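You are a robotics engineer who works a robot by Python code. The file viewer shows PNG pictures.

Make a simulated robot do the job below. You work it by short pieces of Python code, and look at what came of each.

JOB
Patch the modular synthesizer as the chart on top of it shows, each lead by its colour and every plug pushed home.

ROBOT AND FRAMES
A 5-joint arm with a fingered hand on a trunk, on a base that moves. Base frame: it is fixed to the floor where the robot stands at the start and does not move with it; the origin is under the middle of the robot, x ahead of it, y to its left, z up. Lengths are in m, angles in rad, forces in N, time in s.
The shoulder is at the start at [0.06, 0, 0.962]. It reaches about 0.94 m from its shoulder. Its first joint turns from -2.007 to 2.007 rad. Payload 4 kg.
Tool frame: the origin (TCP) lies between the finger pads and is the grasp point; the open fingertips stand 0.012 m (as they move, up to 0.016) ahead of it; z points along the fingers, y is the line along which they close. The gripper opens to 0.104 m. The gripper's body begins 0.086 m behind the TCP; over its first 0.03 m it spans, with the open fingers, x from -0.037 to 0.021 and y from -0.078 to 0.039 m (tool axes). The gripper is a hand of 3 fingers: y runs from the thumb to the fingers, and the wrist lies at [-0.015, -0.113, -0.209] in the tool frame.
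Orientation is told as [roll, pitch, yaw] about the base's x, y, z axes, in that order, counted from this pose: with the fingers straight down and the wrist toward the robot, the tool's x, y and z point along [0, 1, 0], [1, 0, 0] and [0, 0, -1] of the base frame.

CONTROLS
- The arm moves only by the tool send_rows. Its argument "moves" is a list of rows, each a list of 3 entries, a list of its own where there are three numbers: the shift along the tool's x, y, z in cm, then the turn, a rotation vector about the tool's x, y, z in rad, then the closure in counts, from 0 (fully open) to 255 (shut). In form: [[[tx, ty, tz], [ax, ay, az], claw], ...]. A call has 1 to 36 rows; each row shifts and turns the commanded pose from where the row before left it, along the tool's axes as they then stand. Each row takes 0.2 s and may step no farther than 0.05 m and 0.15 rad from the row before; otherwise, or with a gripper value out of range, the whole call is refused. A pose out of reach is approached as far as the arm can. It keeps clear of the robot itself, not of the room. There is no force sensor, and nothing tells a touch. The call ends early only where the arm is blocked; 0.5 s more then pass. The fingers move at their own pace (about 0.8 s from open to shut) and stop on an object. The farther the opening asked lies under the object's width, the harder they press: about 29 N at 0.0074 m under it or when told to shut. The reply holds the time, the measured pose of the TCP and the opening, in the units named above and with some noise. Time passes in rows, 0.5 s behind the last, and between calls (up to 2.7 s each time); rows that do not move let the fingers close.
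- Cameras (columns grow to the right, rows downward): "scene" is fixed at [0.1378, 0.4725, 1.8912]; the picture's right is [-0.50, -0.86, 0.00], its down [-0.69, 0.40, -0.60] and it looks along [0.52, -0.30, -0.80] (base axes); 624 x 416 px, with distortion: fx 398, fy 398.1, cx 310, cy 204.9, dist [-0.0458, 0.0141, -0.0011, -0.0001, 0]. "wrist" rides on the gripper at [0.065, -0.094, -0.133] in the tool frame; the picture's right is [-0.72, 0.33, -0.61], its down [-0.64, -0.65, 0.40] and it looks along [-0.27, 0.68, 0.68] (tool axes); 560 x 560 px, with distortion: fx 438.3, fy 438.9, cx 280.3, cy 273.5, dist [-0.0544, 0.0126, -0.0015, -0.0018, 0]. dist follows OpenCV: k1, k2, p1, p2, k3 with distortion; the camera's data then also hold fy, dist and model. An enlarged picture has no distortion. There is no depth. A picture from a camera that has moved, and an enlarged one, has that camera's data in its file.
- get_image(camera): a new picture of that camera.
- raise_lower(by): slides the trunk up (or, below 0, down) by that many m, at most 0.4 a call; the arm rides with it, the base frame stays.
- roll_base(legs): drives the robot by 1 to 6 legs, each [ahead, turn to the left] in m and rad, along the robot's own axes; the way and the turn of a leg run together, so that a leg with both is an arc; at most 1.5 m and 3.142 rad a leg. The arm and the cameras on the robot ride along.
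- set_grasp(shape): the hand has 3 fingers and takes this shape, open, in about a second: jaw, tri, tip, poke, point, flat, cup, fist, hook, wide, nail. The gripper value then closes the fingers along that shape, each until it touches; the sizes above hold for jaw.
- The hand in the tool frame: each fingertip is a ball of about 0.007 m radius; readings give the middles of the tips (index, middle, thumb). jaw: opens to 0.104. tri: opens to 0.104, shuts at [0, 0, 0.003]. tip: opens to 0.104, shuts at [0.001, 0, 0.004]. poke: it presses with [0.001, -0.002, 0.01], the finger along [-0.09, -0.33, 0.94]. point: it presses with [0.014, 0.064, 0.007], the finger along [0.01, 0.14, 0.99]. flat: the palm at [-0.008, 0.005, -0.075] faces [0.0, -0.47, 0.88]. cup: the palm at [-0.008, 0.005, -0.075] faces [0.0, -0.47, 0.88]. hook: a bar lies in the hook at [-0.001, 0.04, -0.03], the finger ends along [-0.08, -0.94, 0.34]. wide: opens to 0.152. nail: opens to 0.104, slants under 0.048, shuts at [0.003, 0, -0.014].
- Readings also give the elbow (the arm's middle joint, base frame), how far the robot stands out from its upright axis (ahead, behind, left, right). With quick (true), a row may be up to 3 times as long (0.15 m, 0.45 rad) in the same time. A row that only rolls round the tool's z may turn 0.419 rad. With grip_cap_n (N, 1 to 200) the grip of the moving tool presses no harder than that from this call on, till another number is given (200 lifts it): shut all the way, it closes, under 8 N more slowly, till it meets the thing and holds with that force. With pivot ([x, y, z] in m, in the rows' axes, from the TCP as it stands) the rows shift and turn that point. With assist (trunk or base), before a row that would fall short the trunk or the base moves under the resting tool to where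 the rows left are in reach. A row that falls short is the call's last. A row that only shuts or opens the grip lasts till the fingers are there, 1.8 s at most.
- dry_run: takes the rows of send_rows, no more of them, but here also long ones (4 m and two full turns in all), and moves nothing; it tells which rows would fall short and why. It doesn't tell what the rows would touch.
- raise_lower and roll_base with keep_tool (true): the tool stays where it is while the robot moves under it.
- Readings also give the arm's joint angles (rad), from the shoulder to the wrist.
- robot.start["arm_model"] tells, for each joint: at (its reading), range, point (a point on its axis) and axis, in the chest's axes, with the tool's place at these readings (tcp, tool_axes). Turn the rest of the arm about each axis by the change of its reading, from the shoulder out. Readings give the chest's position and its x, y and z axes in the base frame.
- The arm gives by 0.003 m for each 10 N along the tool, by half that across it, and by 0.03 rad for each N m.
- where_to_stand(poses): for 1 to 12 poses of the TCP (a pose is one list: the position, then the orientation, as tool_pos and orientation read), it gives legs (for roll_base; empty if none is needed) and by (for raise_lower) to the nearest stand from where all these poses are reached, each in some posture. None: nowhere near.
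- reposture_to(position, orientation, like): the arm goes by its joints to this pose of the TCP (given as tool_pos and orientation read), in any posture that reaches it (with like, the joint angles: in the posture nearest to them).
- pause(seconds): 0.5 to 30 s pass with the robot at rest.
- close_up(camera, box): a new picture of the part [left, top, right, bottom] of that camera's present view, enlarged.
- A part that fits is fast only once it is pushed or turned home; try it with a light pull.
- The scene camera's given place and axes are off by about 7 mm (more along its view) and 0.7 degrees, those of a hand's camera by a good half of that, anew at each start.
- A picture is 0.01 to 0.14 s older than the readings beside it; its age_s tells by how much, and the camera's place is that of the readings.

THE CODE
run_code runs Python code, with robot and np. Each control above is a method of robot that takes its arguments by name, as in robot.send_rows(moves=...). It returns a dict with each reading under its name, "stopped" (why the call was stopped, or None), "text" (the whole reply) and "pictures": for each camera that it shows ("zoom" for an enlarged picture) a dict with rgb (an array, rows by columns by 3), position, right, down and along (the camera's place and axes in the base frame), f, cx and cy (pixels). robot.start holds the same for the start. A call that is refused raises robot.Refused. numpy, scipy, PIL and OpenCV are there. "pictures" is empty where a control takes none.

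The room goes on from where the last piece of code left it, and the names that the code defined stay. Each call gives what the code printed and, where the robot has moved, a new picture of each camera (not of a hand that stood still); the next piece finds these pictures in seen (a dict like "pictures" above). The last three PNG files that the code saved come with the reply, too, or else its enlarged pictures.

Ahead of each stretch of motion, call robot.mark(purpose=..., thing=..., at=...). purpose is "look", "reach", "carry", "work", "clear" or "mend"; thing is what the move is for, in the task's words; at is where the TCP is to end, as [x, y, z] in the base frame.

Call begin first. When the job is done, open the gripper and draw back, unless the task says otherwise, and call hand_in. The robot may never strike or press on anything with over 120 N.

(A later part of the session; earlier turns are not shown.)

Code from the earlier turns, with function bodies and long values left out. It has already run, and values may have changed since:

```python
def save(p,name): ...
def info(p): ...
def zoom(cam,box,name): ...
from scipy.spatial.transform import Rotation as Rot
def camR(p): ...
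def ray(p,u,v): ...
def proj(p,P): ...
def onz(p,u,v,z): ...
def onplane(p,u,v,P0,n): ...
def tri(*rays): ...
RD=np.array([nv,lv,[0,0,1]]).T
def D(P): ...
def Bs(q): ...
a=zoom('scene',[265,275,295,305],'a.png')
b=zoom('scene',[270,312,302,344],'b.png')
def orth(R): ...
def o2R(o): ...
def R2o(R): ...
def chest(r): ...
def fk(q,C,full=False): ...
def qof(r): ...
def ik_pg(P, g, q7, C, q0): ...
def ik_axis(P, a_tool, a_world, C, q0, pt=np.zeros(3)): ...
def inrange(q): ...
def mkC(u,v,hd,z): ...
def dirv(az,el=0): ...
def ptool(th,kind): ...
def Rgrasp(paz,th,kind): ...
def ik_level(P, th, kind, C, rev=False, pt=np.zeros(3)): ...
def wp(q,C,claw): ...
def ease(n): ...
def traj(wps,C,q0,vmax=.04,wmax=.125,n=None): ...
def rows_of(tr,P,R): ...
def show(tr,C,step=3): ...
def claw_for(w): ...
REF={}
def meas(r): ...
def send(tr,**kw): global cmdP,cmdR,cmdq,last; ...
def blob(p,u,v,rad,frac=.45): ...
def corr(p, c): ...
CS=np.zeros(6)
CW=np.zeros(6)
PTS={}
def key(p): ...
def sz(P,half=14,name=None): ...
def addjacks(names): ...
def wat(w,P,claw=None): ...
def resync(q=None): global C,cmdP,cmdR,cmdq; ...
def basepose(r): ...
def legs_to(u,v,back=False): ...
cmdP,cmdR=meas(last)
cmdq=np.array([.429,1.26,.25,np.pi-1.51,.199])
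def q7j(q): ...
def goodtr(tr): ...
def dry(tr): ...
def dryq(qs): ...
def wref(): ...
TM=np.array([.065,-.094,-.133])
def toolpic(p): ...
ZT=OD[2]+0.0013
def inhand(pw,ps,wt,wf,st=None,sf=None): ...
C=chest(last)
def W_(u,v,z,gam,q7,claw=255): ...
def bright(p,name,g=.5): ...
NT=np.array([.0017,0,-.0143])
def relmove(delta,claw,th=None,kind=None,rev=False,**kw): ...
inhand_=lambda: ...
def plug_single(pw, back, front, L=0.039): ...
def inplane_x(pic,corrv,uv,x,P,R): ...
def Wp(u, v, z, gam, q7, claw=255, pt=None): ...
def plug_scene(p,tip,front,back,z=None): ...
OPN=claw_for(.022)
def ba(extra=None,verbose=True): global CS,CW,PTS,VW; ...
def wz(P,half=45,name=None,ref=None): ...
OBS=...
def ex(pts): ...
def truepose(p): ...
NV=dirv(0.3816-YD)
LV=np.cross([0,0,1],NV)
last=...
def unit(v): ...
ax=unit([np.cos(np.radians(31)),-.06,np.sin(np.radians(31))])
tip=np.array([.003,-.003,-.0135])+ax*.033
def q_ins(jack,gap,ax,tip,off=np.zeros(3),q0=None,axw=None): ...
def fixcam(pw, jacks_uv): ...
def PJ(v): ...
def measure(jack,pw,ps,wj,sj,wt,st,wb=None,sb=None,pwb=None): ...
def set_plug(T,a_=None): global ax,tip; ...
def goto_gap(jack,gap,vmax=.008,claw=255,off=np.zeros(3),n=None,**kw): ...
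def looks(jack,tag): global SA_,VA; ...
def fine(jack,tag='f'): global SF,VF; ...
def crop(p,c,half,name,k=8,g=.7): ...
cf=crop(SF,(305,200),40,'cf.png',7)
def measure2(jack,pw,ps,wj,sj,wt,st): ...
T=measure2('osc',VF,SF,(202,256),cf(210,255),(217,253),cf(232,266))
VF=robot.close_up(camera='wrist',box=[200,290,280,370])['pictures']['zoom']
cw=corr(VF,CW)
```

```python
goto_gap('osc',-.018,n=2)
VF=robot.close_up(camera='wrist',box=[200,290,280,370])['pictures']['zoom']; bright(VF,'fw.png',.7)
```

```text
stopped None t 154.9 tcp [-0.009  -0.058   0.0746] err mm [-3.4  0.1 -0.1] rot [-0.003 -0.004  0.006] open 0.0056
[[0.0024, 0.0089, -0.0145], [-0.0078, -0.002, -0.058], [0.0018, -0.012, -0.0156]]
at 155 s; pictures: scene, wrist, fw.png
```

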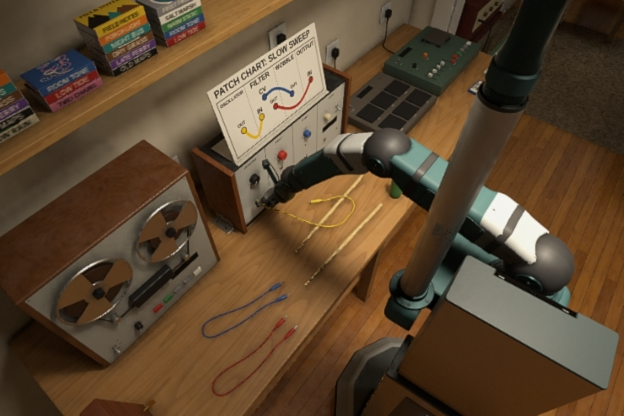

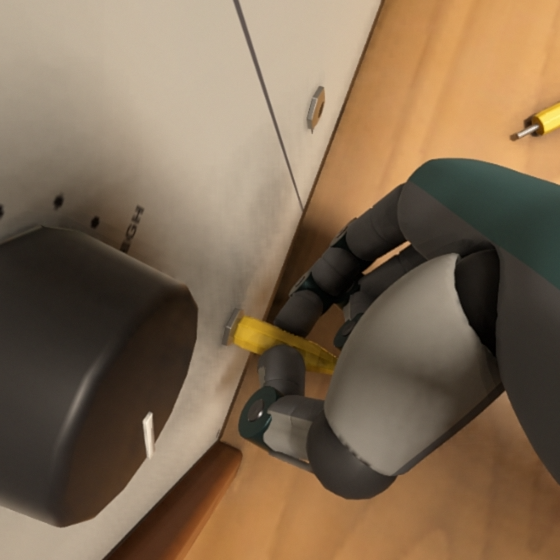

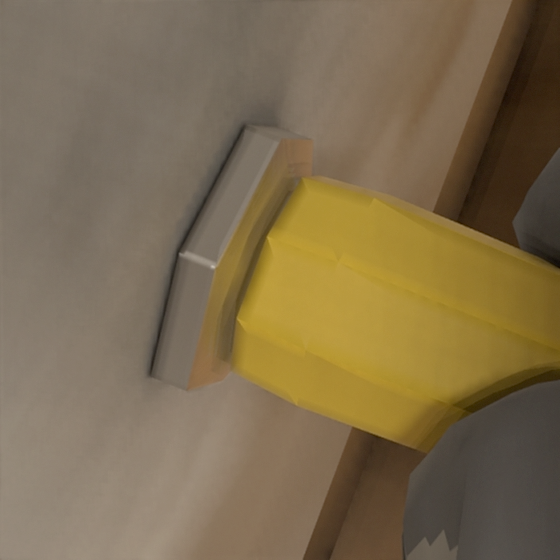

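```python
goto_gap('osc',-.0108,n=3)
VF=robot.close_up(camera='wrist',box=[200,290,280,370])['pictures']['zoom']; bright(VF,'fw.png',.7)
```

```text
stopped None t 155.9 tcp [-0.0105 -0.0584  0.0753] err mm [ 2.2 -0.2  0.6] rot [-0.002 -0.002  0.003] open 0.0051
[[0.0041, 0.0086, -0.0125], [-0.0078, -0.002, -0.058], [0.0027, -0.0132, -0.0145]]
at 156 s; pictures: scene, wrist, fw.png
```

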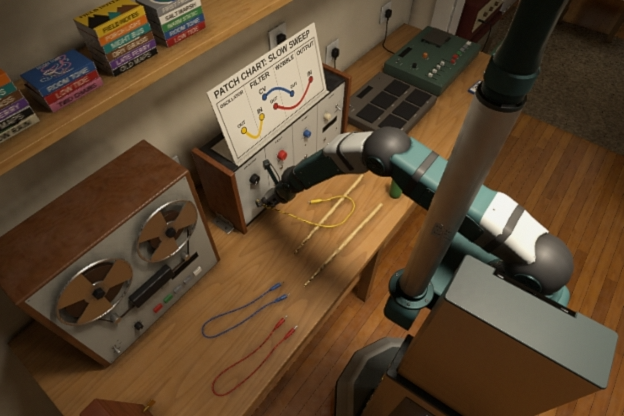

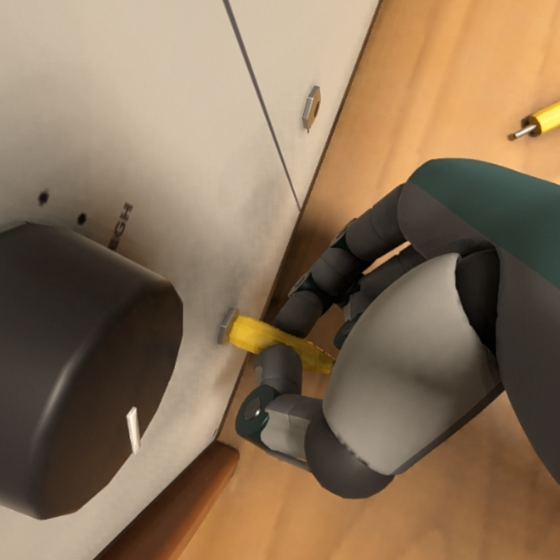

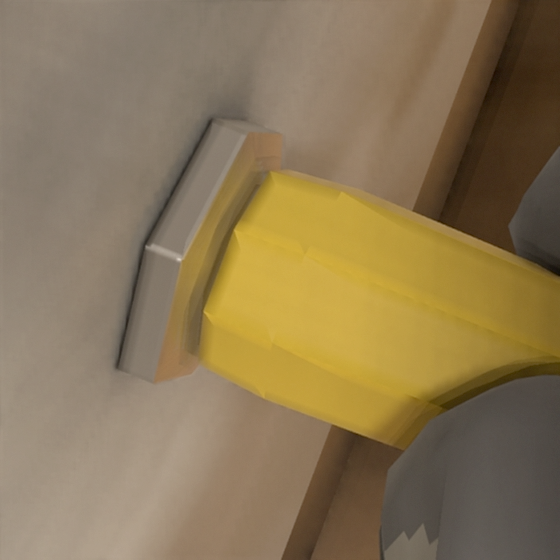

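```python
Sa=zoom('scene',[265,170,385,260],'sa.png'); Sz=zoom('scene',[303,190,336,212],'sz.png')
```

```text
at 156 s; pictures: sa.png, sz.png
```

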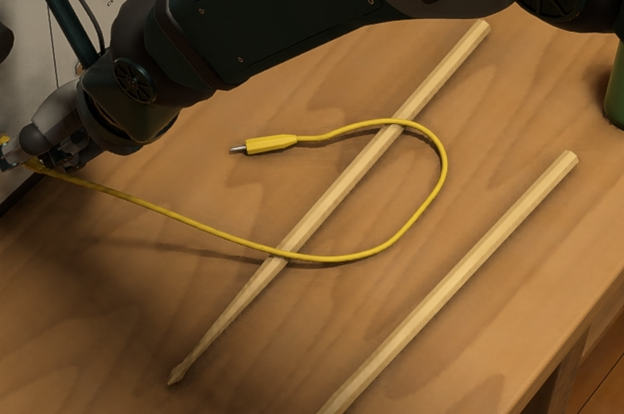

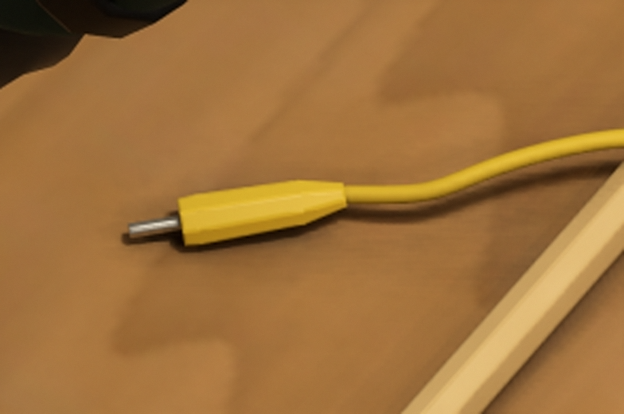

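```python
F2,paz2=plug_scene(Sz,(130,231),(182,222),(345,195))
G2=F2-dirv(paz2)*.021
for th in (30,33):
    q,paz,e=ik_level(G2,np.radians(th),'B',C,pt=NT); print(th,q.round(2),np.degrees(paz))
cs=corr(Sa,CS)
print('stickA',D(onz(cs,173,380,ZT+.004)),D(onz(cs,484,28,ZT+.007)))
cs=corr(REF['sticks'],CS)
STK0=[D(onz(cs,*uv,ZT+.006)) for uv in [(171,278),(387,33),(206,386),(450,125)]]; print('orig',STK0)
P,R=fk(q,C)
for n,t in dict(thbIP=[.002,-.039,-.02],thbMCP=[.002,-.044,-.054],midPIP=[-.0165,.032,-.031],midDIP=[-.0155,.003,-.0325]).items(): print(n,D(P+R@np.array(t)))
```

```text
tip [-0.086  -0.2068  0.0068] front [-0.0936 -0.2164  0.0068] back [-0.1176 -0.2461  0.0068] az 51.2 len 0.0504
30 [-1.23  1.34  1.53 -0.53  0.76] 41.135364999411095
33 [-1.23  1.35  1.54 -0.58  0.82] 38.80388857152527
stickA [-0.1804 -0.0292  0.0053] [-0.1646 -0.4257  0.0083]
orig [array([-0.1772, -0.0258,  0.0073]), array([-0.1589, -0.4264,  0.0073]), array([-0.2778,  0.0417,  0.0073]), array([-0.2869, -0.3605,  0.0073])]
thbIP [-0.1334 -0.2041  0.0117]
thbMCP [-0.151  -0.2118  0.0403]
midPIP [-0.1057 -0.2729  0.0109]
midDIP [-0.1238 -0.2503  0.0127]
at 156 s; pictures: none, as the robot has not moved
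```

```python
def release_path(jack,nextq,via=None,opn=None,back=.035,vmax=.028):
    opn=OPN if opn is None else opn
    qn=q_ins(jack,-.013,ax,tip,q0=cmdq); P,R=fk(qn,C)
    tr=[(P,R,255,qn),(P,R,claw_for(.024),qn)]
    w0=wp(qn,C,claw_for(.024)); w1=wat(w0,P-R[:,2]*back)
    wps=[w0,w1]+(via or [])+[wp(nextq,C,opn)]
    return tr+traj(wps,C,qn,vmax=vmax,wmax=.12)
TH=np.radians(32)
G2=F2-dirv(paz2)*.020
qp,paz,e=ik_level(G2+[0,0,.04],TH,'B',C,pt=NT)
tr=release_path('osc',qp,[Wp(-.08,-.165,.10,35,1.45,OPN)]); print(len(tr)); show(tr,C,2)
robot.mark(purpose='clear',thing='yellow plug in OSCILLATOR OUT',at=[float(x) for x in tr[6][0]])
if dry(tr) and goodtr(tr):
    r=send(tr[:2])
    robot.mark(purpose='reach',thing='second plug of the yellow lead',at=[float(x) for x in G2])
    r=send(tr[2:]); print(r['fingertips'])
    V25=wz(G2,70); bright(V25,'v25.png',.7); S25=sz(G2+[0,0,.015],14,'s25.png'); SO=sz(PTS['osc']-NV*.03,14,'so.png')
```

```text
16
tcp [-0.0106 -0.0582  0.0747] wrist [-0.1398 -0.0884  0.2728] cam [-0.0306 -0.0851  0.2468] q [-1.51  1.25  1.24  0.19  1.91] 196
tcp [-0.0205 -0.0679  0.089 ] wrist [-0.1501 -0.0963  0.2872] cam [-0.0409 -0.0945  0.2611] q [-1.5   1.19  1.32  0.17  1.91] 196
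tcp [-0.0451 -0.1023  0.0955] wrist [-0.1786 -0.1254  0.2918] cam [-0.0689 -0.1233  0.268 ] q [-1.44  1.12  1.46  0.07  1.84] 197
tcp [-0.0667 -0.1401  0.0918] wrist [-0.2098 -0.1583  0.2817] cam [-0.1002 -0.1419  0.2639] q [-1.38  1.09  1.58 -0.1   1.58] 200
tcp [-0.0807 -0.1735  0.0844] wrist [-0.2323 -0.1847  0.2681] cam [-0.1252 -0.1548  0.2529] q [-1.32  1.1   1.63 -0.24  1.33] 201
tcp [-0.0918 -0.2027  0.0661] wrist [-0.251  -0.2052  0.2436] cam [-0.1481 -0.1633  0.2274] q [-1.27  1.14  1.65 -0.38  1.09] 201
tcp [-0.099  -0.2217  0.0444] wrist [-0.2641 -0.2165  0.2164] cam [-0.1659 -0.1658  0.1965] q [-1.24  1.2   1.64 -0.5   0.89] 201
tcp [-0.1014 -0.228   0.0338] wrist [-0.269  -0.2196  0.2032] cam [-0.1732 -0.1654  0.181 ] q [-1.23  1.24  1.62 -0.55  0.8 ] 201
every row is in reach
stopped None t 157.3 tcp [-0.0104 -0.0583  0.0749] err mm [ 0.2 -0.1  0.2] rot [-0.002 -0.002  0.003] open 0.0255
stopped None t 160.4 tcp [-0.1012 -0.2282  0.0362] err mm [ 0.2 -0.2  2.4] rot [ 0.002 -0.002  0.003] open 0.0209
[[0.0015, 0.0174, -0.0125], [-0.0086, -0.0031, -0.0472], [0.002, -0.0189, -0.0146]]
at 160 s; pictures: scene, wrist, v25.png, s25.png, so.png
```

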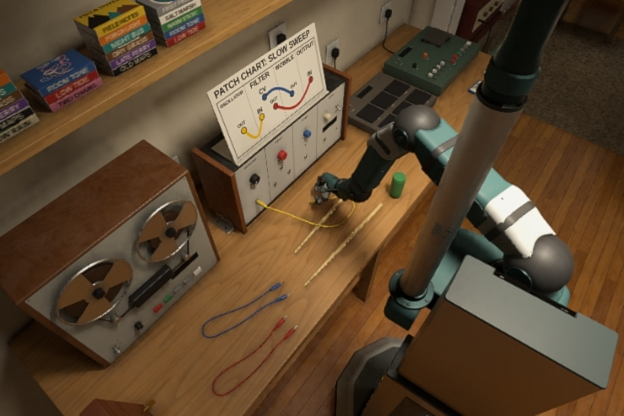

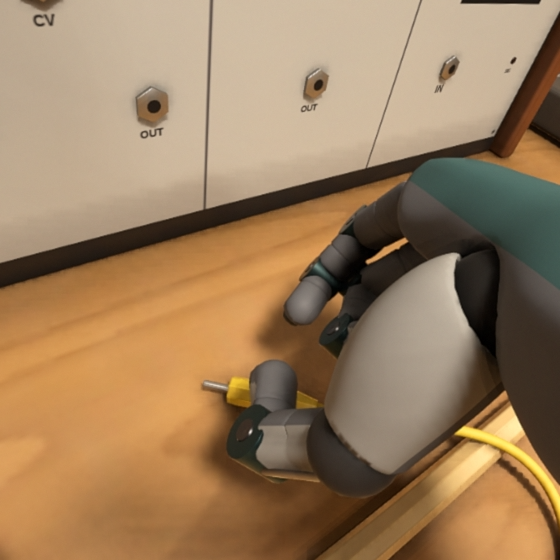

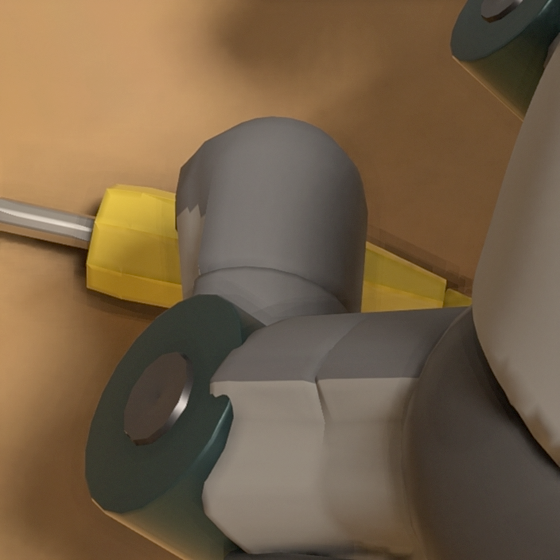

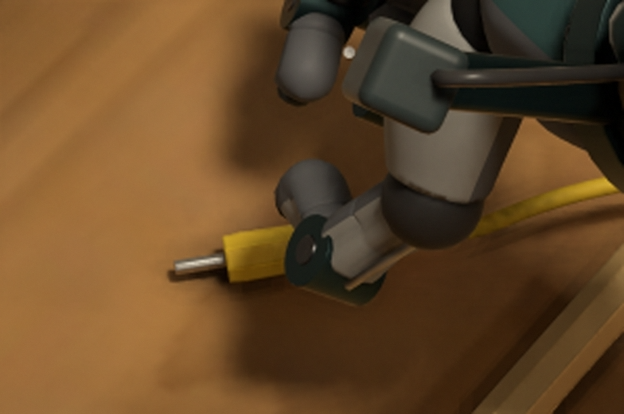

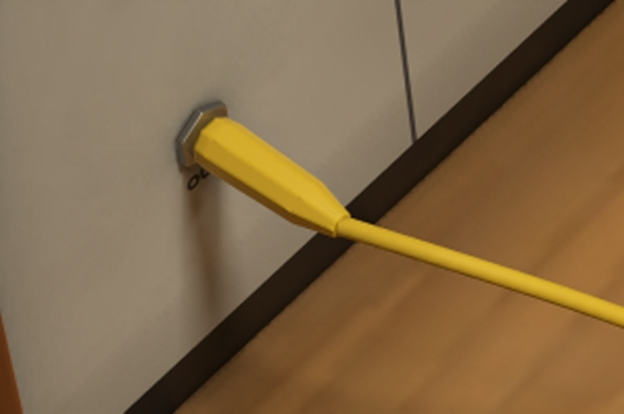

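```python
addjacks(['fout','wout','oin'])
OBS+=[('y4f','w',V25,97,238,.001),('y4f','s',S25,228,259,.0003)]
ba(ex); print(D(PTS['y4f']),D(F2),VW[key(V25)])
G2=PTS['y4f']-dirv(paz2)*.020; G2[2]=ZT+.0053
P,R=truepose(V25); delta=G2-(P+R@NT); print(RD.T@delta)
tr=relmove(delta,OPN,TH,'B',False,vmax=.012)
r=send(tr); print(r['fingertips'])
V26=robot.close_up(camera='wrist',box=[200,260,380,440])['pictures']['zoom']; bright(V26,'v26.png',.7); S26=sz(G2,12); bright(S26,'s26.png',.7)
```

```text
fout [282.2 282.5] [278.2 266.3] dia mm 6.77
wout [277.9 282.2] [279.8 265.3] dia mm 5.97
oin [276.5 283.3] [279.8 269.7] dia mm 5.55
cost 19.2 CS [ 0.0002 -0.0015  0.0018  0.007  -0.0019 -0.0063] CW [-0.002   0.0024  0.0037  0.0018  0.0085 -0.0049] sdW [0.0007 0.0008 0.0012 0.0019 0.0019 0.0021]
big []
fcv [ 0.0062 -0.1887  0.1348] [1.1 0.6 1. ]
fin [ 0.0056 -0.1527  0.0849] [1.1 0.6 1.1]
fout [ 0.0067 -0.2247  0.0848] [1.  0.6 1.1]
oin [ 0.0098 -0.4247  0.0848] [1.  0.8 1.1]
osc [ 0.0043 -0.0647  0.0848] [1.2 0.7 1.1]
wout [ 0.0081 -0.3147  0.0848] [1.  0.6 1.1]
panel yaw 0.3813399081343012
[-0.0935 -0.2163  0.0069] [-0.0936 -0.2164  0.0068] [ 0.      0.0005  0.0007 -0.0013 -0.0001  0.    ]
[-0.0001 -0.0001 -0.0426]
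stopped None t 161.9 tcp [-0.1012 -0.2267 -0.0052] err mm [0.3 1.4 3.6] rot [-0.002  0.002  0.002] open 0.0214
[[0.0027, 0.0184, -0.0144], [-0.0086, -0.0031, -0.0472], [0.0037, -0.019, -0.0147]]
at 162 s; pictures: scene, wrist, v26.png, s26.png
```

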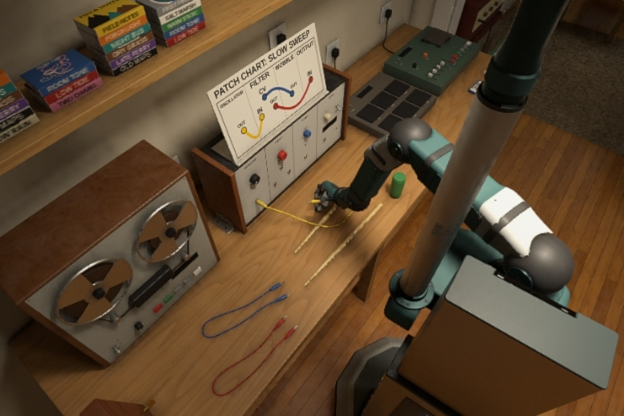

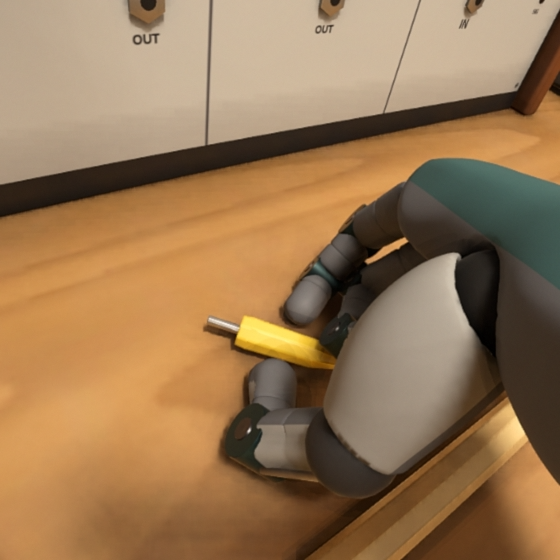

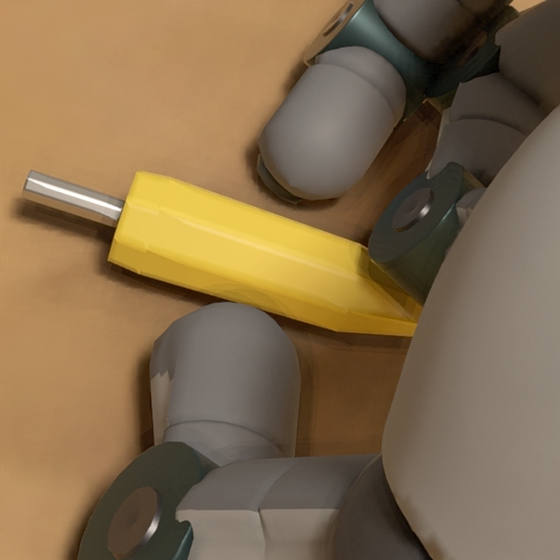

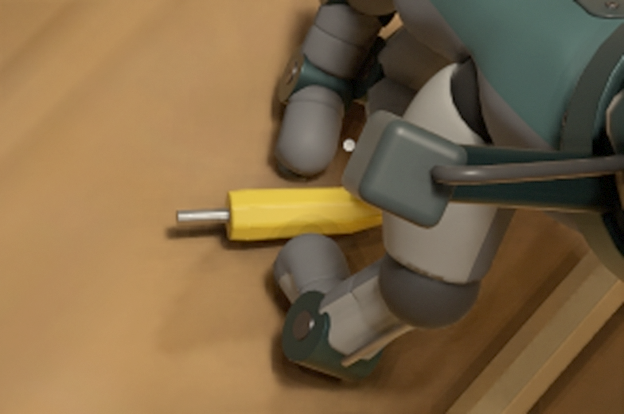

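```python
r=send([(cmdP,cmdR,255,cmdq)]*2,grip_cap_n=5); print(r['fingertips'])
V27=robot.close_up(camera='wrist',box=[200,260,380,440])['pictures']['zoom']; bright(V27,'v27.png',.7)
ax=unit([.85,.02,.525]); tip=np.array([.029,-.001,.005])
qi=q_ins('fin',.015,ax,tip); print(qi)
w0=wp(cmdq,C,255); w2_=wp(qi,C,255); w1_=w0+(w2_-w0)*.08; w1_[:3]=w0[:3]+[0,0,.025]
wm=w0+(w2_-w0)*.65; wm[:3]=Bs([-.09,-.135,.125])
tr=[(cmdP,cmdR,255,cmdq)]*3+traj([w0,w1_,wm,w2_],C,cmdq,vmax=.016,wmax=.11); print(len(tr)); show(tr,C)
robot.mark(purpose='carry',thing='second yellow plug to FILTER IN',at=[float(x) for x in fk(q_ins('fin',0,ax,tip),C)[0]])
if .007<r['opening']<.0125 and dry(tr) and goodtr(tr):
    r=send(tr,grip_cap_n=12); print(r['fingertips']); looks('fin','a')
```

```text
stopped None t 162.9 tcp [-0.1009 -0.2274 -0.0052] err mm [0.6 0.8 3.6] rot [-0.002  0.002  0.002] open 0.0079
[[0.0035, 0.0086, -0.0126], [-0.0088, -0.0031, -0.0466], [0.0032, -0.013, -0.0149]]
[-1.3742  1.1936  1.342   0.1551  1.7576]
23
tcp [-0.1015 -0.2281 -0.0088] wrist [-0.2691 -0.2197  0.1606] cam [-0.1733 -0.1655  0.1384] q [-1.23  1.36  1.53 -0.57  0.8 ] 255
tcp [-0.1015 -0.2281  0.0028] wrist [-0.2679 -0.2203  0.1735] cam [-0.1709 -0.1679  0.1521] q [-1.23  1.32  1.55 -0.55  0.84] 255
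tcp [-0.1006 -0.2199  0.0424] wrist [-0.2619 -0.2167  0.2181] cam [-0.1613 -0.1705  0.1994] q [-1.24  1.2   1.63 -0.45  0.97] 255
tcp [-0.0977 -0.1925  0.0781] wrist [-0.2537 -0.1979  0.2584] cam [-0.1513 -0.1554  0.2409] q [-1.28  1.1   1.69 -0.36  1.1 ] 255
tcp [-0.0938 -0.1593  0.1086] wrist [-0.2435 -0.1739  0.2937] cam [-0.1394 -0.1355  0.2763] q [-1.34  1.02  1.72 -0.25  1.24] 255
tcp [-0.0845 -0.1343  0.1213] wrist [-0.2219 -0.1549  0.3151] cam [-0.1141 -0.1314  0.2941] q [-1.38  0.99  1.67 -0.07  1.5 ] 255
tcp [-0.0521 -0.1425  0.0921] wrist [-0.1806 -0.1609  0.2921] cam [-0.0717 -0.1527  0.2661] q [-1.38  1.12  1.46  0.08  1.68] 255
tcp [-0.0367 -0.148   0.0752] wrist [-0.1615 -0.165   0.2777] cam [-0.053  -0.1632  0.2491] q [-1.37  1.19  1.34  0.16  1.76] 255
every row is in reach
stopped None t 168.1 tcp [-0.036  -0.1461  0.0761] err mm [0.7 1.8 0.9] rot [-0.002  0.001 -0.003] open 0.0059
[[0.0031, 0.0091, -0.014], [-0.0086, -0.002, -0.0585], [0.0032, -0.013, -0.0149]]
at 168 s; pictures: scene, wrist, v27.png, aw.png, as.png
```

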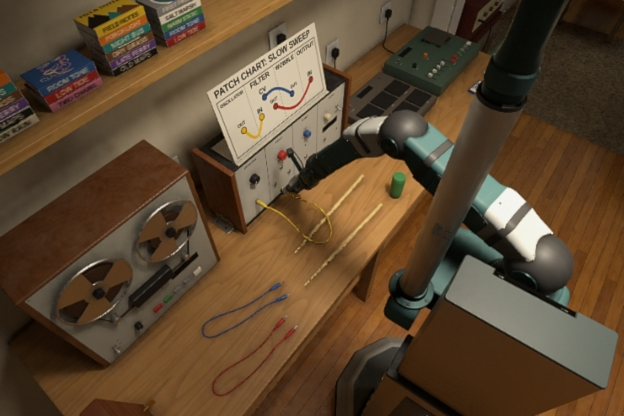

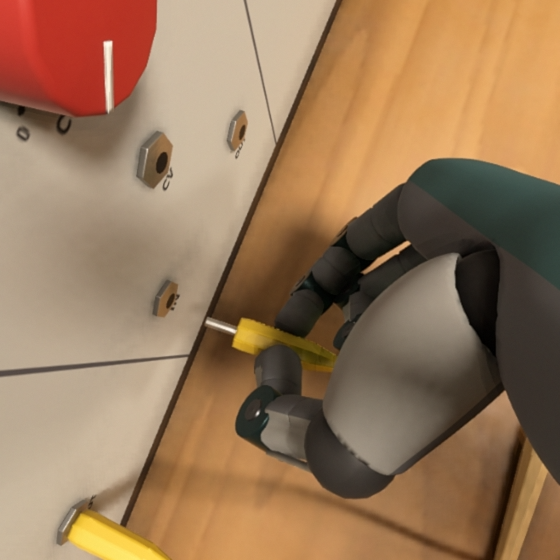

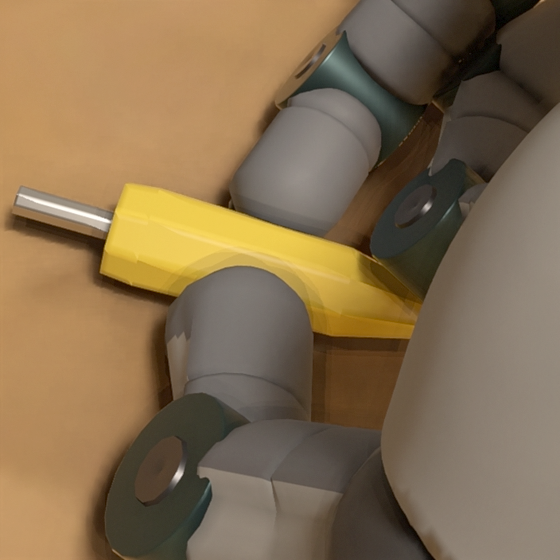

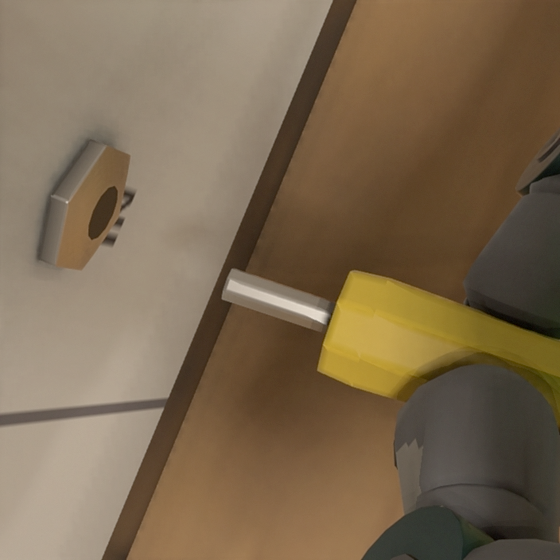

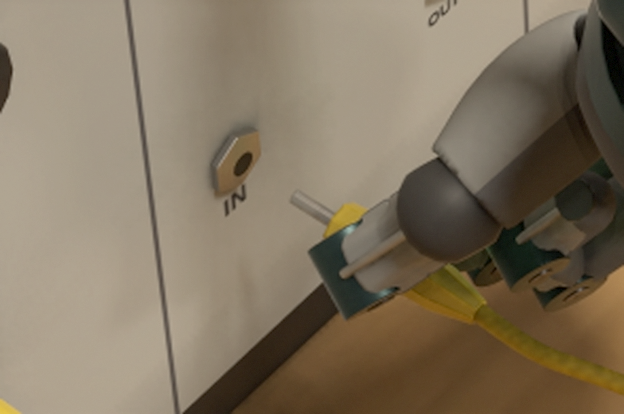

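```python
VB=robot.close_up(camera='wrist',box=[190,270,350,430])['pictures']['zoom']; bright(VB,'vb.png',.6)
```

```text
at 168 s; pictures: vb.png
```

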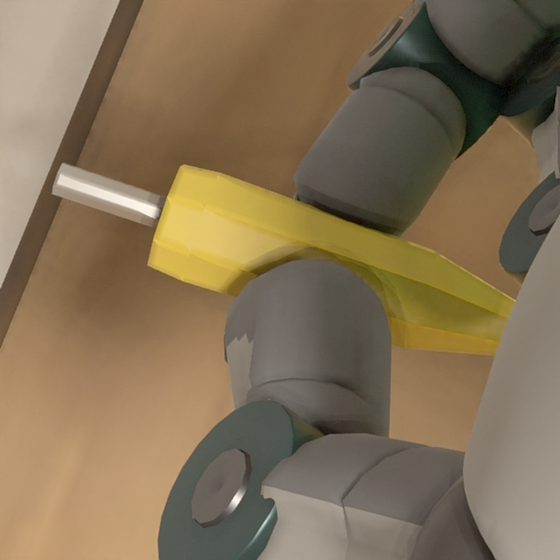

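```python
T,a_=measure('fin',VA,SA_,(104,212),(243,163),(228,284),(295,197),(510,330),(480,313),VB)
set_plug(T,a_)
goto_gap('fin',.0025)
fine('fin'); cf=crop(SF,(308,202),40,'cf.png',7)
```

```text
hole px [102.6 212.2] [242.5 163.9] shifts mm [-0.9 -1.  -0.5] [ 0.1 -0.1  0.1]
tip - hole (in,left,up) mm [-17.     1.89   3.14] miss [0.0001, 0.0001]
len 0.0501 [0.0001, 0.0001] axis (in,left,up) [0.9939 0.0574 0.0944] in tool [ 0.868  -0.0778  0.4904] theta 29.5
tip in tool [ 0.0278 -0.0031  0.0038] pinch along -0.0304 off [ 0.0018 -0.0012 -0.0033]
stopped None t 168.9 tcp [-0.0227 -0.1448  0.0758] err mm [0.4 2.9 1.1] rot [-0.002 -0.002 -0.001] open 0.0059
[[0.0031, 0.0091, -0.014], [-0.0086, -0.002, -0.0585], [0.0032, -0.013, -0.0149]]
hole pred [192.6677 249.6343] [295.5501 196.2529]
crop origin 268 162 k 7
at 169 s; pictures: scene, wrist, fw.png, fs.png, cf.png
```

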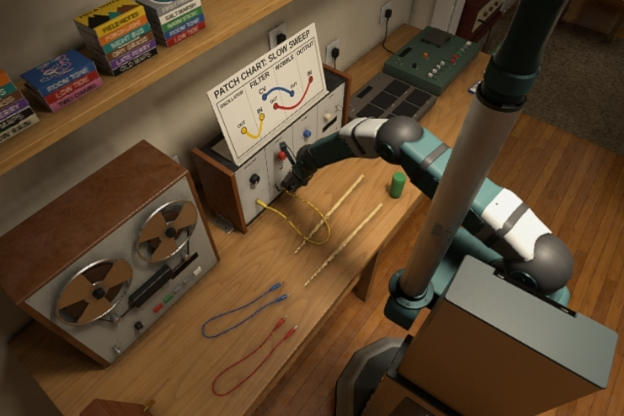

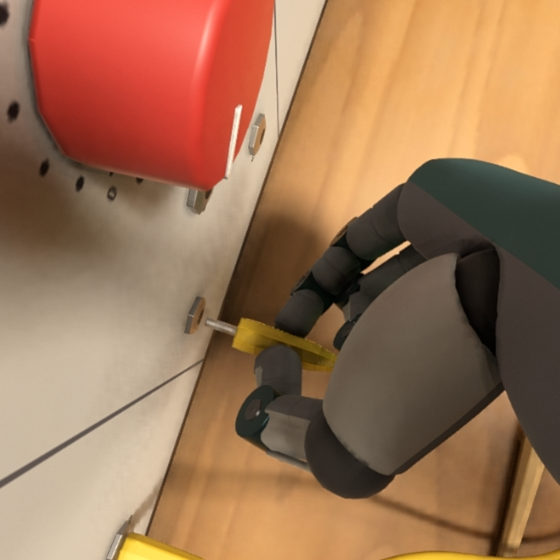

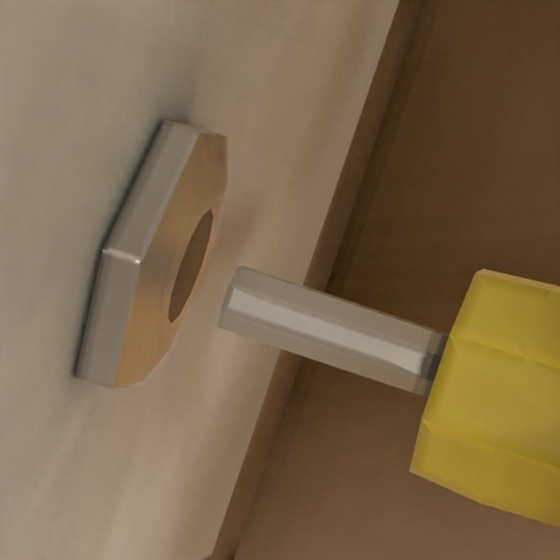

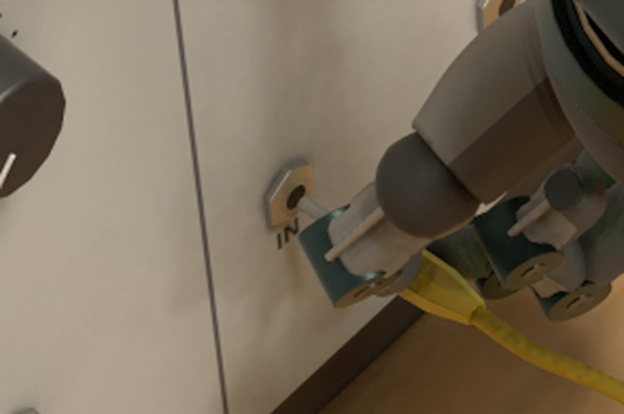

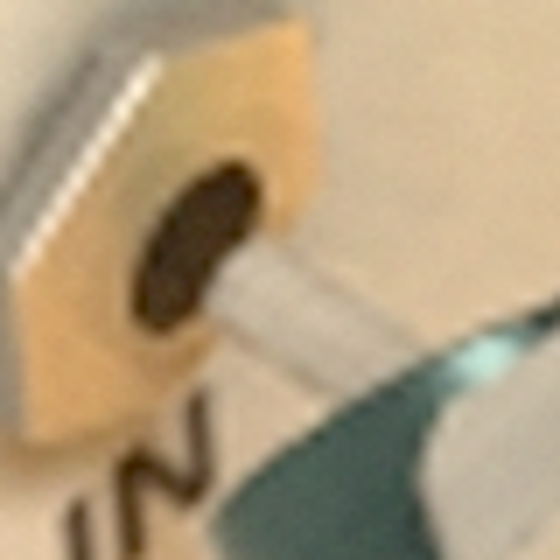

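```python
T=measure2('fin',VF,SF,(191,265),cf(197,246),(229.5,295),cf(240,278))
cw=corr(VF,CW); print('cam',PJ(cw['position']-PTS['fin']),'axes',PJ(cw['right']),PJ(cw['down']),PJ(cw['along']))
SC=sz(cw['position']-[0,0,.03],20,'sc.png')
```

```text
tip - hole (in,left,up) mm [-2.61  0.79  1.1 ] miss [0.0, 0.0]
cam [-0.0284 -0.0112  0.163 ] axes [-0.9502 -0.3115 -0.0061] [-0.31    0.9471 -0.0829] [ 0.0316 -0.0769 -0.9965]
at 169 s; pictures: sc.png
```

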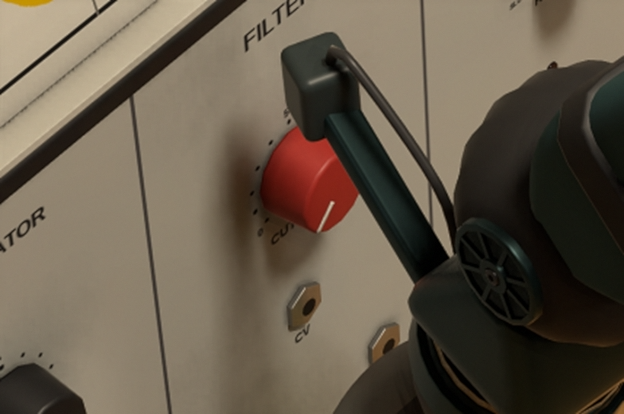

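```python
set_plug(T)
robot.mark(purpose='work',thing='yellow plug into FILTER IN',at=[float(x) for x in cmdP+NV*.016])
q1=q_ins('fin',.0008,ax,tip,q0=cmdq); q2=q_ins('fin',-.006,ax,tip,q0=cmdq)
tr=traj([wp(cmdq,C,255),wp(q1,C,255)],C,cmdq,n=2)+traj([wp(q1,C,255),wp(q2,C,255)],C,q1,n=3)
r=send(tr); print(r['fingertips']); looks('fin','a')
```

```text
stopped None t 170.3 tcp [-0.0138 -0.1483  0.0744] err mm [0.6 0.1 0.8] rot [-0.002  0.001 -0.001] open 0.0059
[[0.0031, 0.0091, -0.014], [-0.0086, -0.002, -0.0585], [0.0032, -0.013, -0.0149]]
at 170 s; pictures: scene, wrist, aw.png, as.png
```

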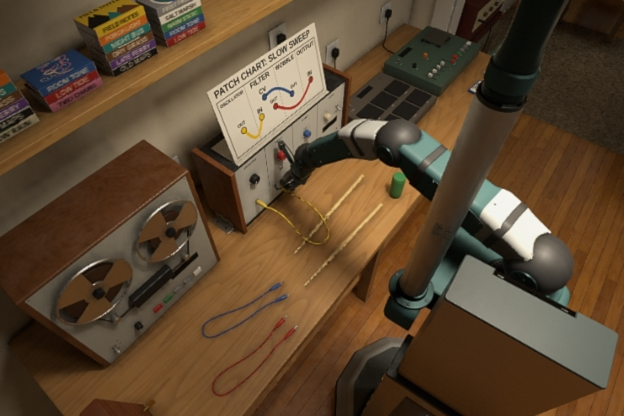

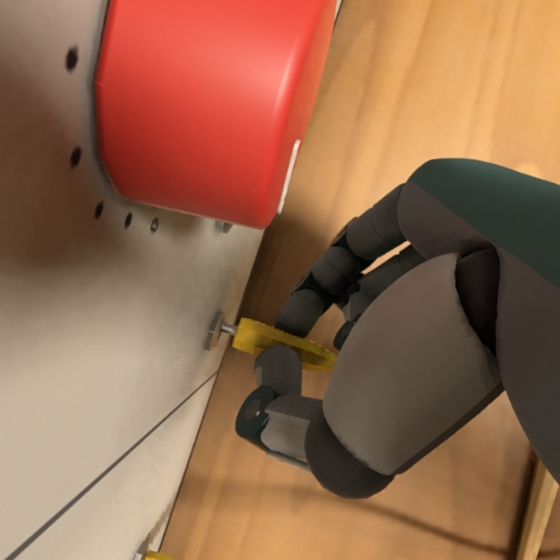

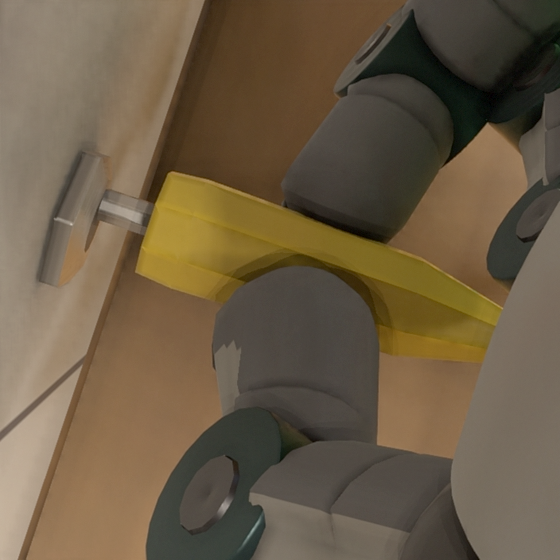

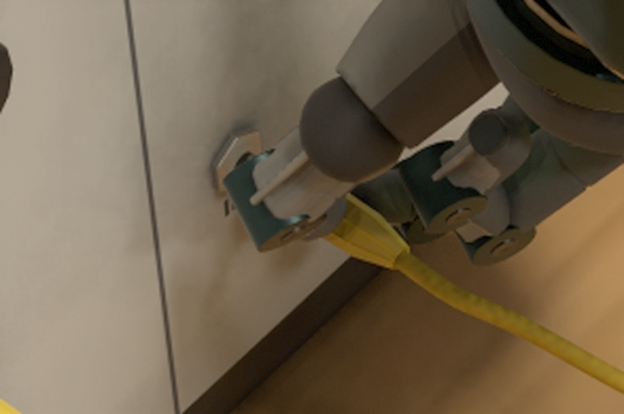

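```python
print('cam',PJ(corr(VA,CW)['position']-PTS['fin']))
def lean(deg,L=.0304):
    global ax,tip
    pin=tip-ax*L; ax=Rot.from_rotvec([0,-np.radians(deg)*np.sign(ax[0]),0]).apply(ax); tip=pin+ax*L
    print('theta',np.degrees(np.arctan2(ax[2],abs(ax[0]))))
lean(6)
OFF=LV*.0012
q1=q_ins('fin',-.008,ax,tip,q0=cmdq,off=OFF); q2=q_ins('fin',-.017,ax,tip,q0=cmdq,off=OFF)
P,R=fk(q2,C); print('cam at home',PJ(P+R@TM-PTS['fin']))
tr=traj([wp(cmdq,C,255),wp(q1,C,255)],C,cmdq,n=3)+traj([wp(q1,C,255),wp(q2,C,255)],C,q1,n=4)
r=send(tr); print(r['fingertips']); looks('fin','a')
VF=robot.close_up(camera='wrist',box=[200,290,280,370])['pictures']['zoom']; bright(VF,'fw.png',.7)
```

```text
cam [-0.0197 -0.0141  0.1606]
theta 35.39183755780443
cam at home [-0.024  -0.0185  0.1621]
stopped None t 172.2 tcp [-0.0053 -0.1476  0.0752] err mm [-3.  -0.5  1.1] rot [-0.003 -0.006  0.003] open 0.006
[[0.0038, 0.0079, -0.0138], [-0.0089, -0.0018, -0.0588], [0.0016, -0.0129, -0.0153]]
at 172 s; pictures: scene, wrist, aw.png, as.png, fw.png
```

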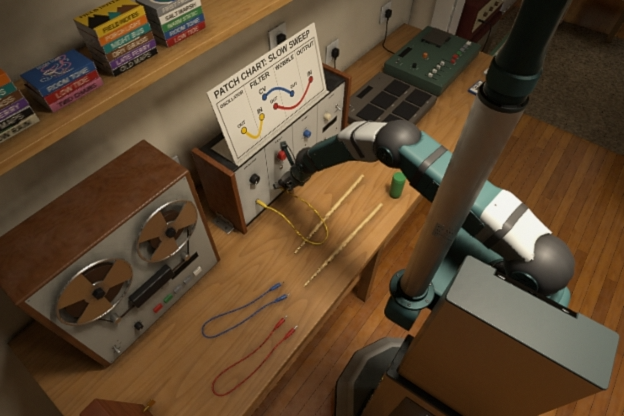

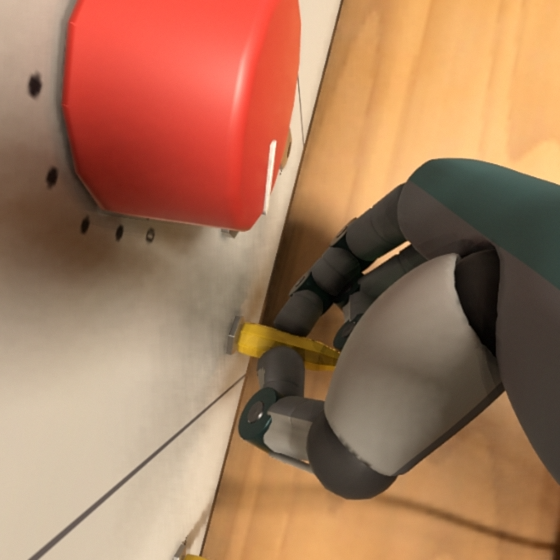

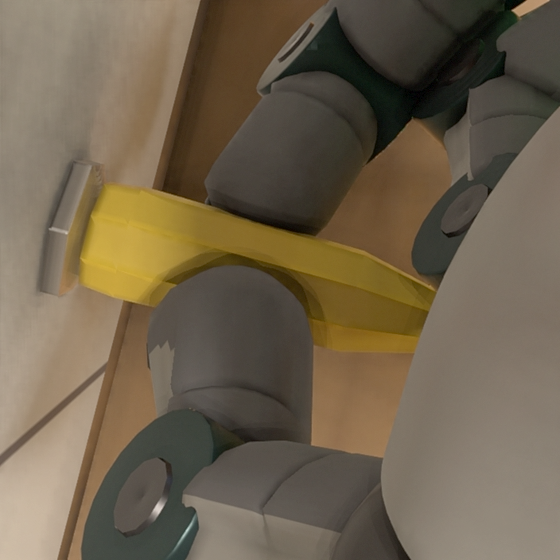

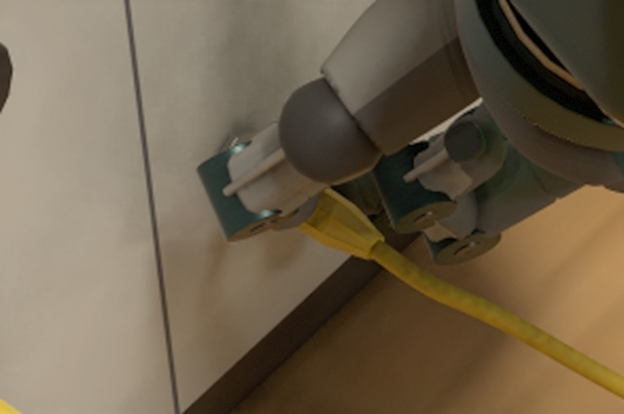

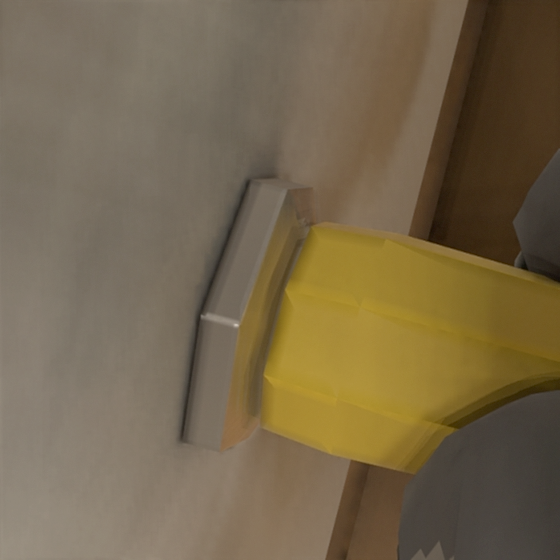

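```python
goto_gap('fin',-.0105,n=3,off=OFF)
VF=robot.close_up(camera='wrist',box=[200,290,280,370])['pictures']['zoom']; bright(VF,'fw.png',.7)
SR=zoom('scene',[190,270,320,400],'sr.png')
```

```text
stopped None t 173.2 tcp [-0.0096 -0.1462  0.075 ] err mm [-0.8  1.1  0.9] rot [ 0.    -0.004 -0.001] open 0.005
[[0.0047, 0.0074, -0.0127], [-0.0089, -0.0018, -0.0588], [0.0033, -0.0129, -0.0154]]
at 173 s; pictures: scene, wrist, fw.png, sr.png
```

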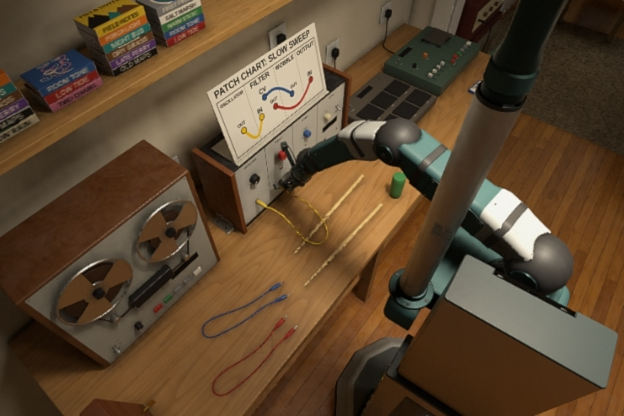

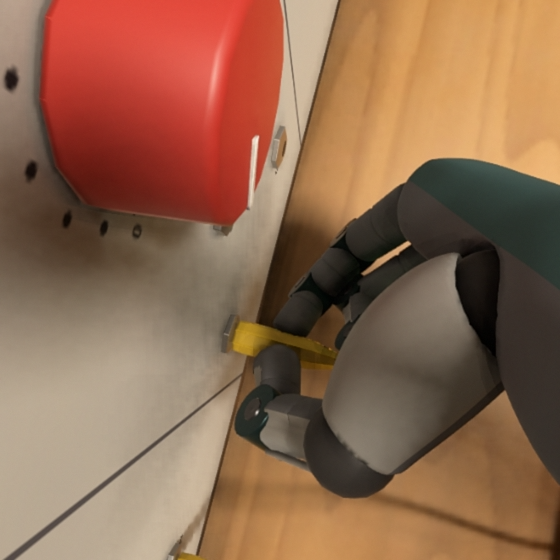

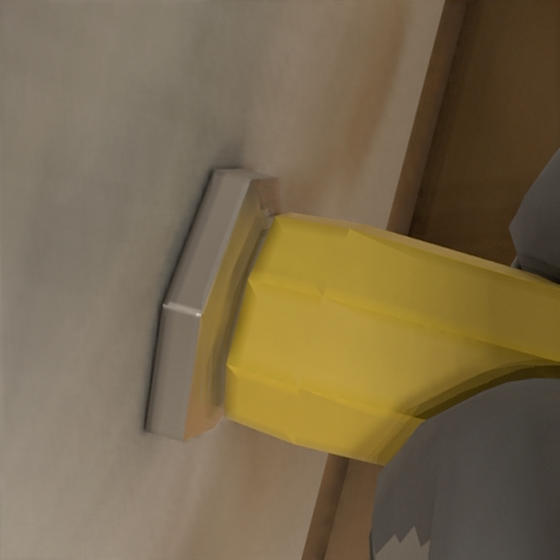

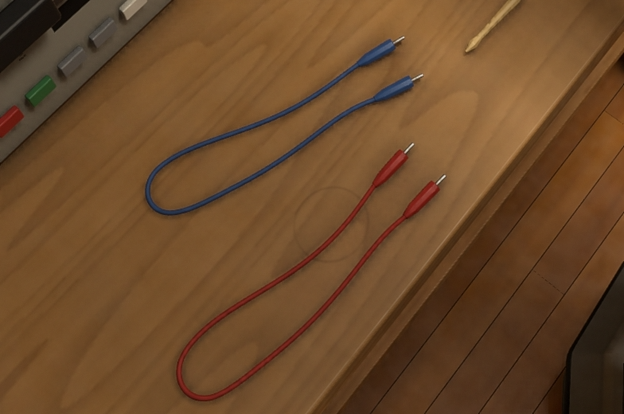

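```python
goto_gap('fin',-.009,n=1,off=OFF)
VF=robot.close_up(camera='wrist',box=[200,290,280,370])['pictures']['zoom']; bright(VF,'fw.png',.7)
```

```text
stopped None t 173.5 tcp [-0.0097 -0.1462  0.075 ] err mm [0.6 1.1 0.9] rot [ 0.    -0.004 -0.001] open 0.0048
[[0.0037, 0.0087, -0.0131], [-0.0089, -0.0018, -0.0588], [0.0033, -0.0129, -0.0154]]
at 174 s; pictures: scene, wrist, fw.png
```

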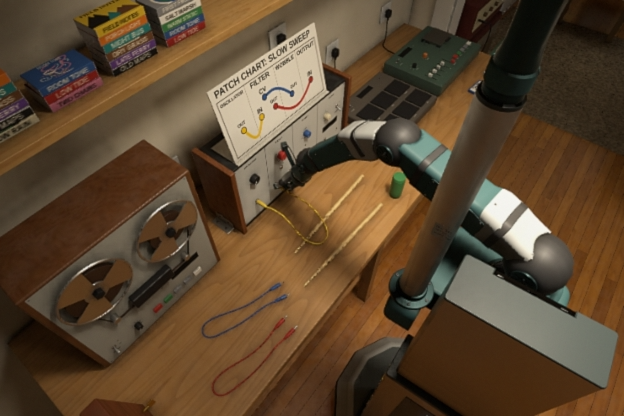

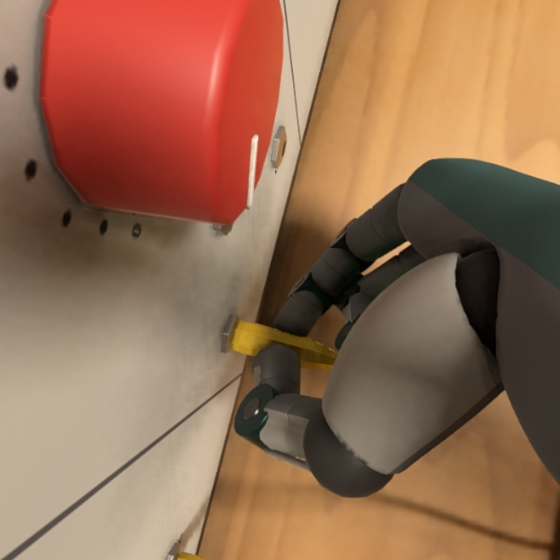

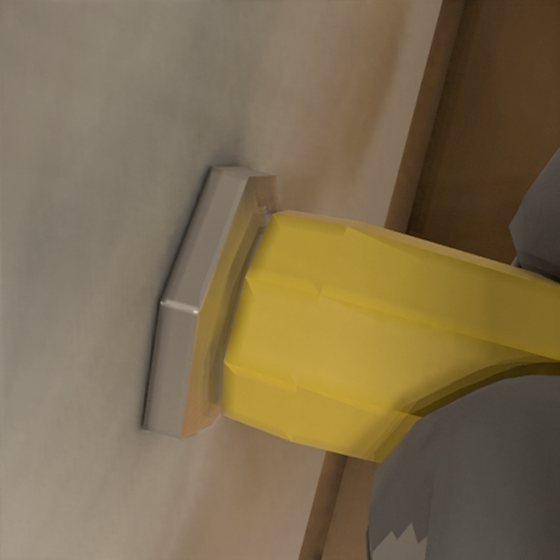

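```python
SR=zoom('scene',[270,312,302,344],'sr.png')
Fr1,pr1=plug_scene(b,(324,47),(287,89),(162,222)); Fr2,pr2=plug_scene(b,(455,178),(417,218),(289,349))
Fb1,pb1=plug_scene(a,(365,94),(316,122),(162,213)); Fb2,pb2=plug_scene(a,(449,260),(398,285),(235,366))
u0,v0,h0=basepose(last)
for s in (.18,.23,.27):
    Cx=mkC(u0-s*np.cos(h0),v0-s*np.sin(h0),h0,1.258)
    for th in (0,-5,-10):
        q,paz,e=ik_level(Fr2-dirv(pr2)*.02,np.radians(th),'A',Cx,pt=NT); q2,paz2_,e=ik_level(Fb2-dirv(pb2)*.02,np.radians(th),'A',Cx,pt=NT); print(s,th,q.round(2),round(np.degrees(paz),1),'blue',round(np.degrees(paz2_),1))
```

```text
tip [-0.2968  0.1422  0.0068] front [-0.2967  0.1546  0.0068] back [-0.2954  0.194   0.0068] az -91.5 len 0.0518
tip [-0.3384  0.1465  0.0068] front [-0.3377  0.1584  0.0068] back [-0.3349  0.1973  0.0068] az -93.9 len 0.0509
tip [-0.2204  0.0685  0.0068] front [-0.2166  0.0802  0.0068] back [-0.2051  0.1171  0.0068] az -107.5 len 0.0509
tip [-0.2601  0.0863  0.0068] front [-0.2554  0.0975  0.0068] back [-0.2407  0.133   0.0068] az -112.5 len 0.0505
0.18 0 [-1.68  1.17  2.17 -0.84  0.  ] -79.4 blue -88.5
0.18 -5 [-1.67  1.18  2.17 -0.86  0.14] -86.5 blue -95.5
0.18 -10 [-1.66  1.19  2.18 -0.89  0.29] -93.3 blue -102.3
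0.23 0 [-1.56  1.17  2.18 -0.86  0.  ] -86.4 blue -94.3
0.23 -5 [-1.55  1.18  2.19 -0.87  0.14] -93.5 blue -101.4
0.23 -10 [-1.54  1.19  2.19 -0.91  0.29] -100.4 blue -108.1
0.27 0 [-1.46  1.17  2.18 -0.85 -0.  ] -92.1 blue -98.9
0.27 -5 [-1.45  1.18  2.18 -0.87  0.14] -99.2 blue -105.9
0.27 -10 [-1.44  1.19  2.19 -0.9   0.28] -106.0 blue -112.7
at 174 s; pictures: sr.png
```

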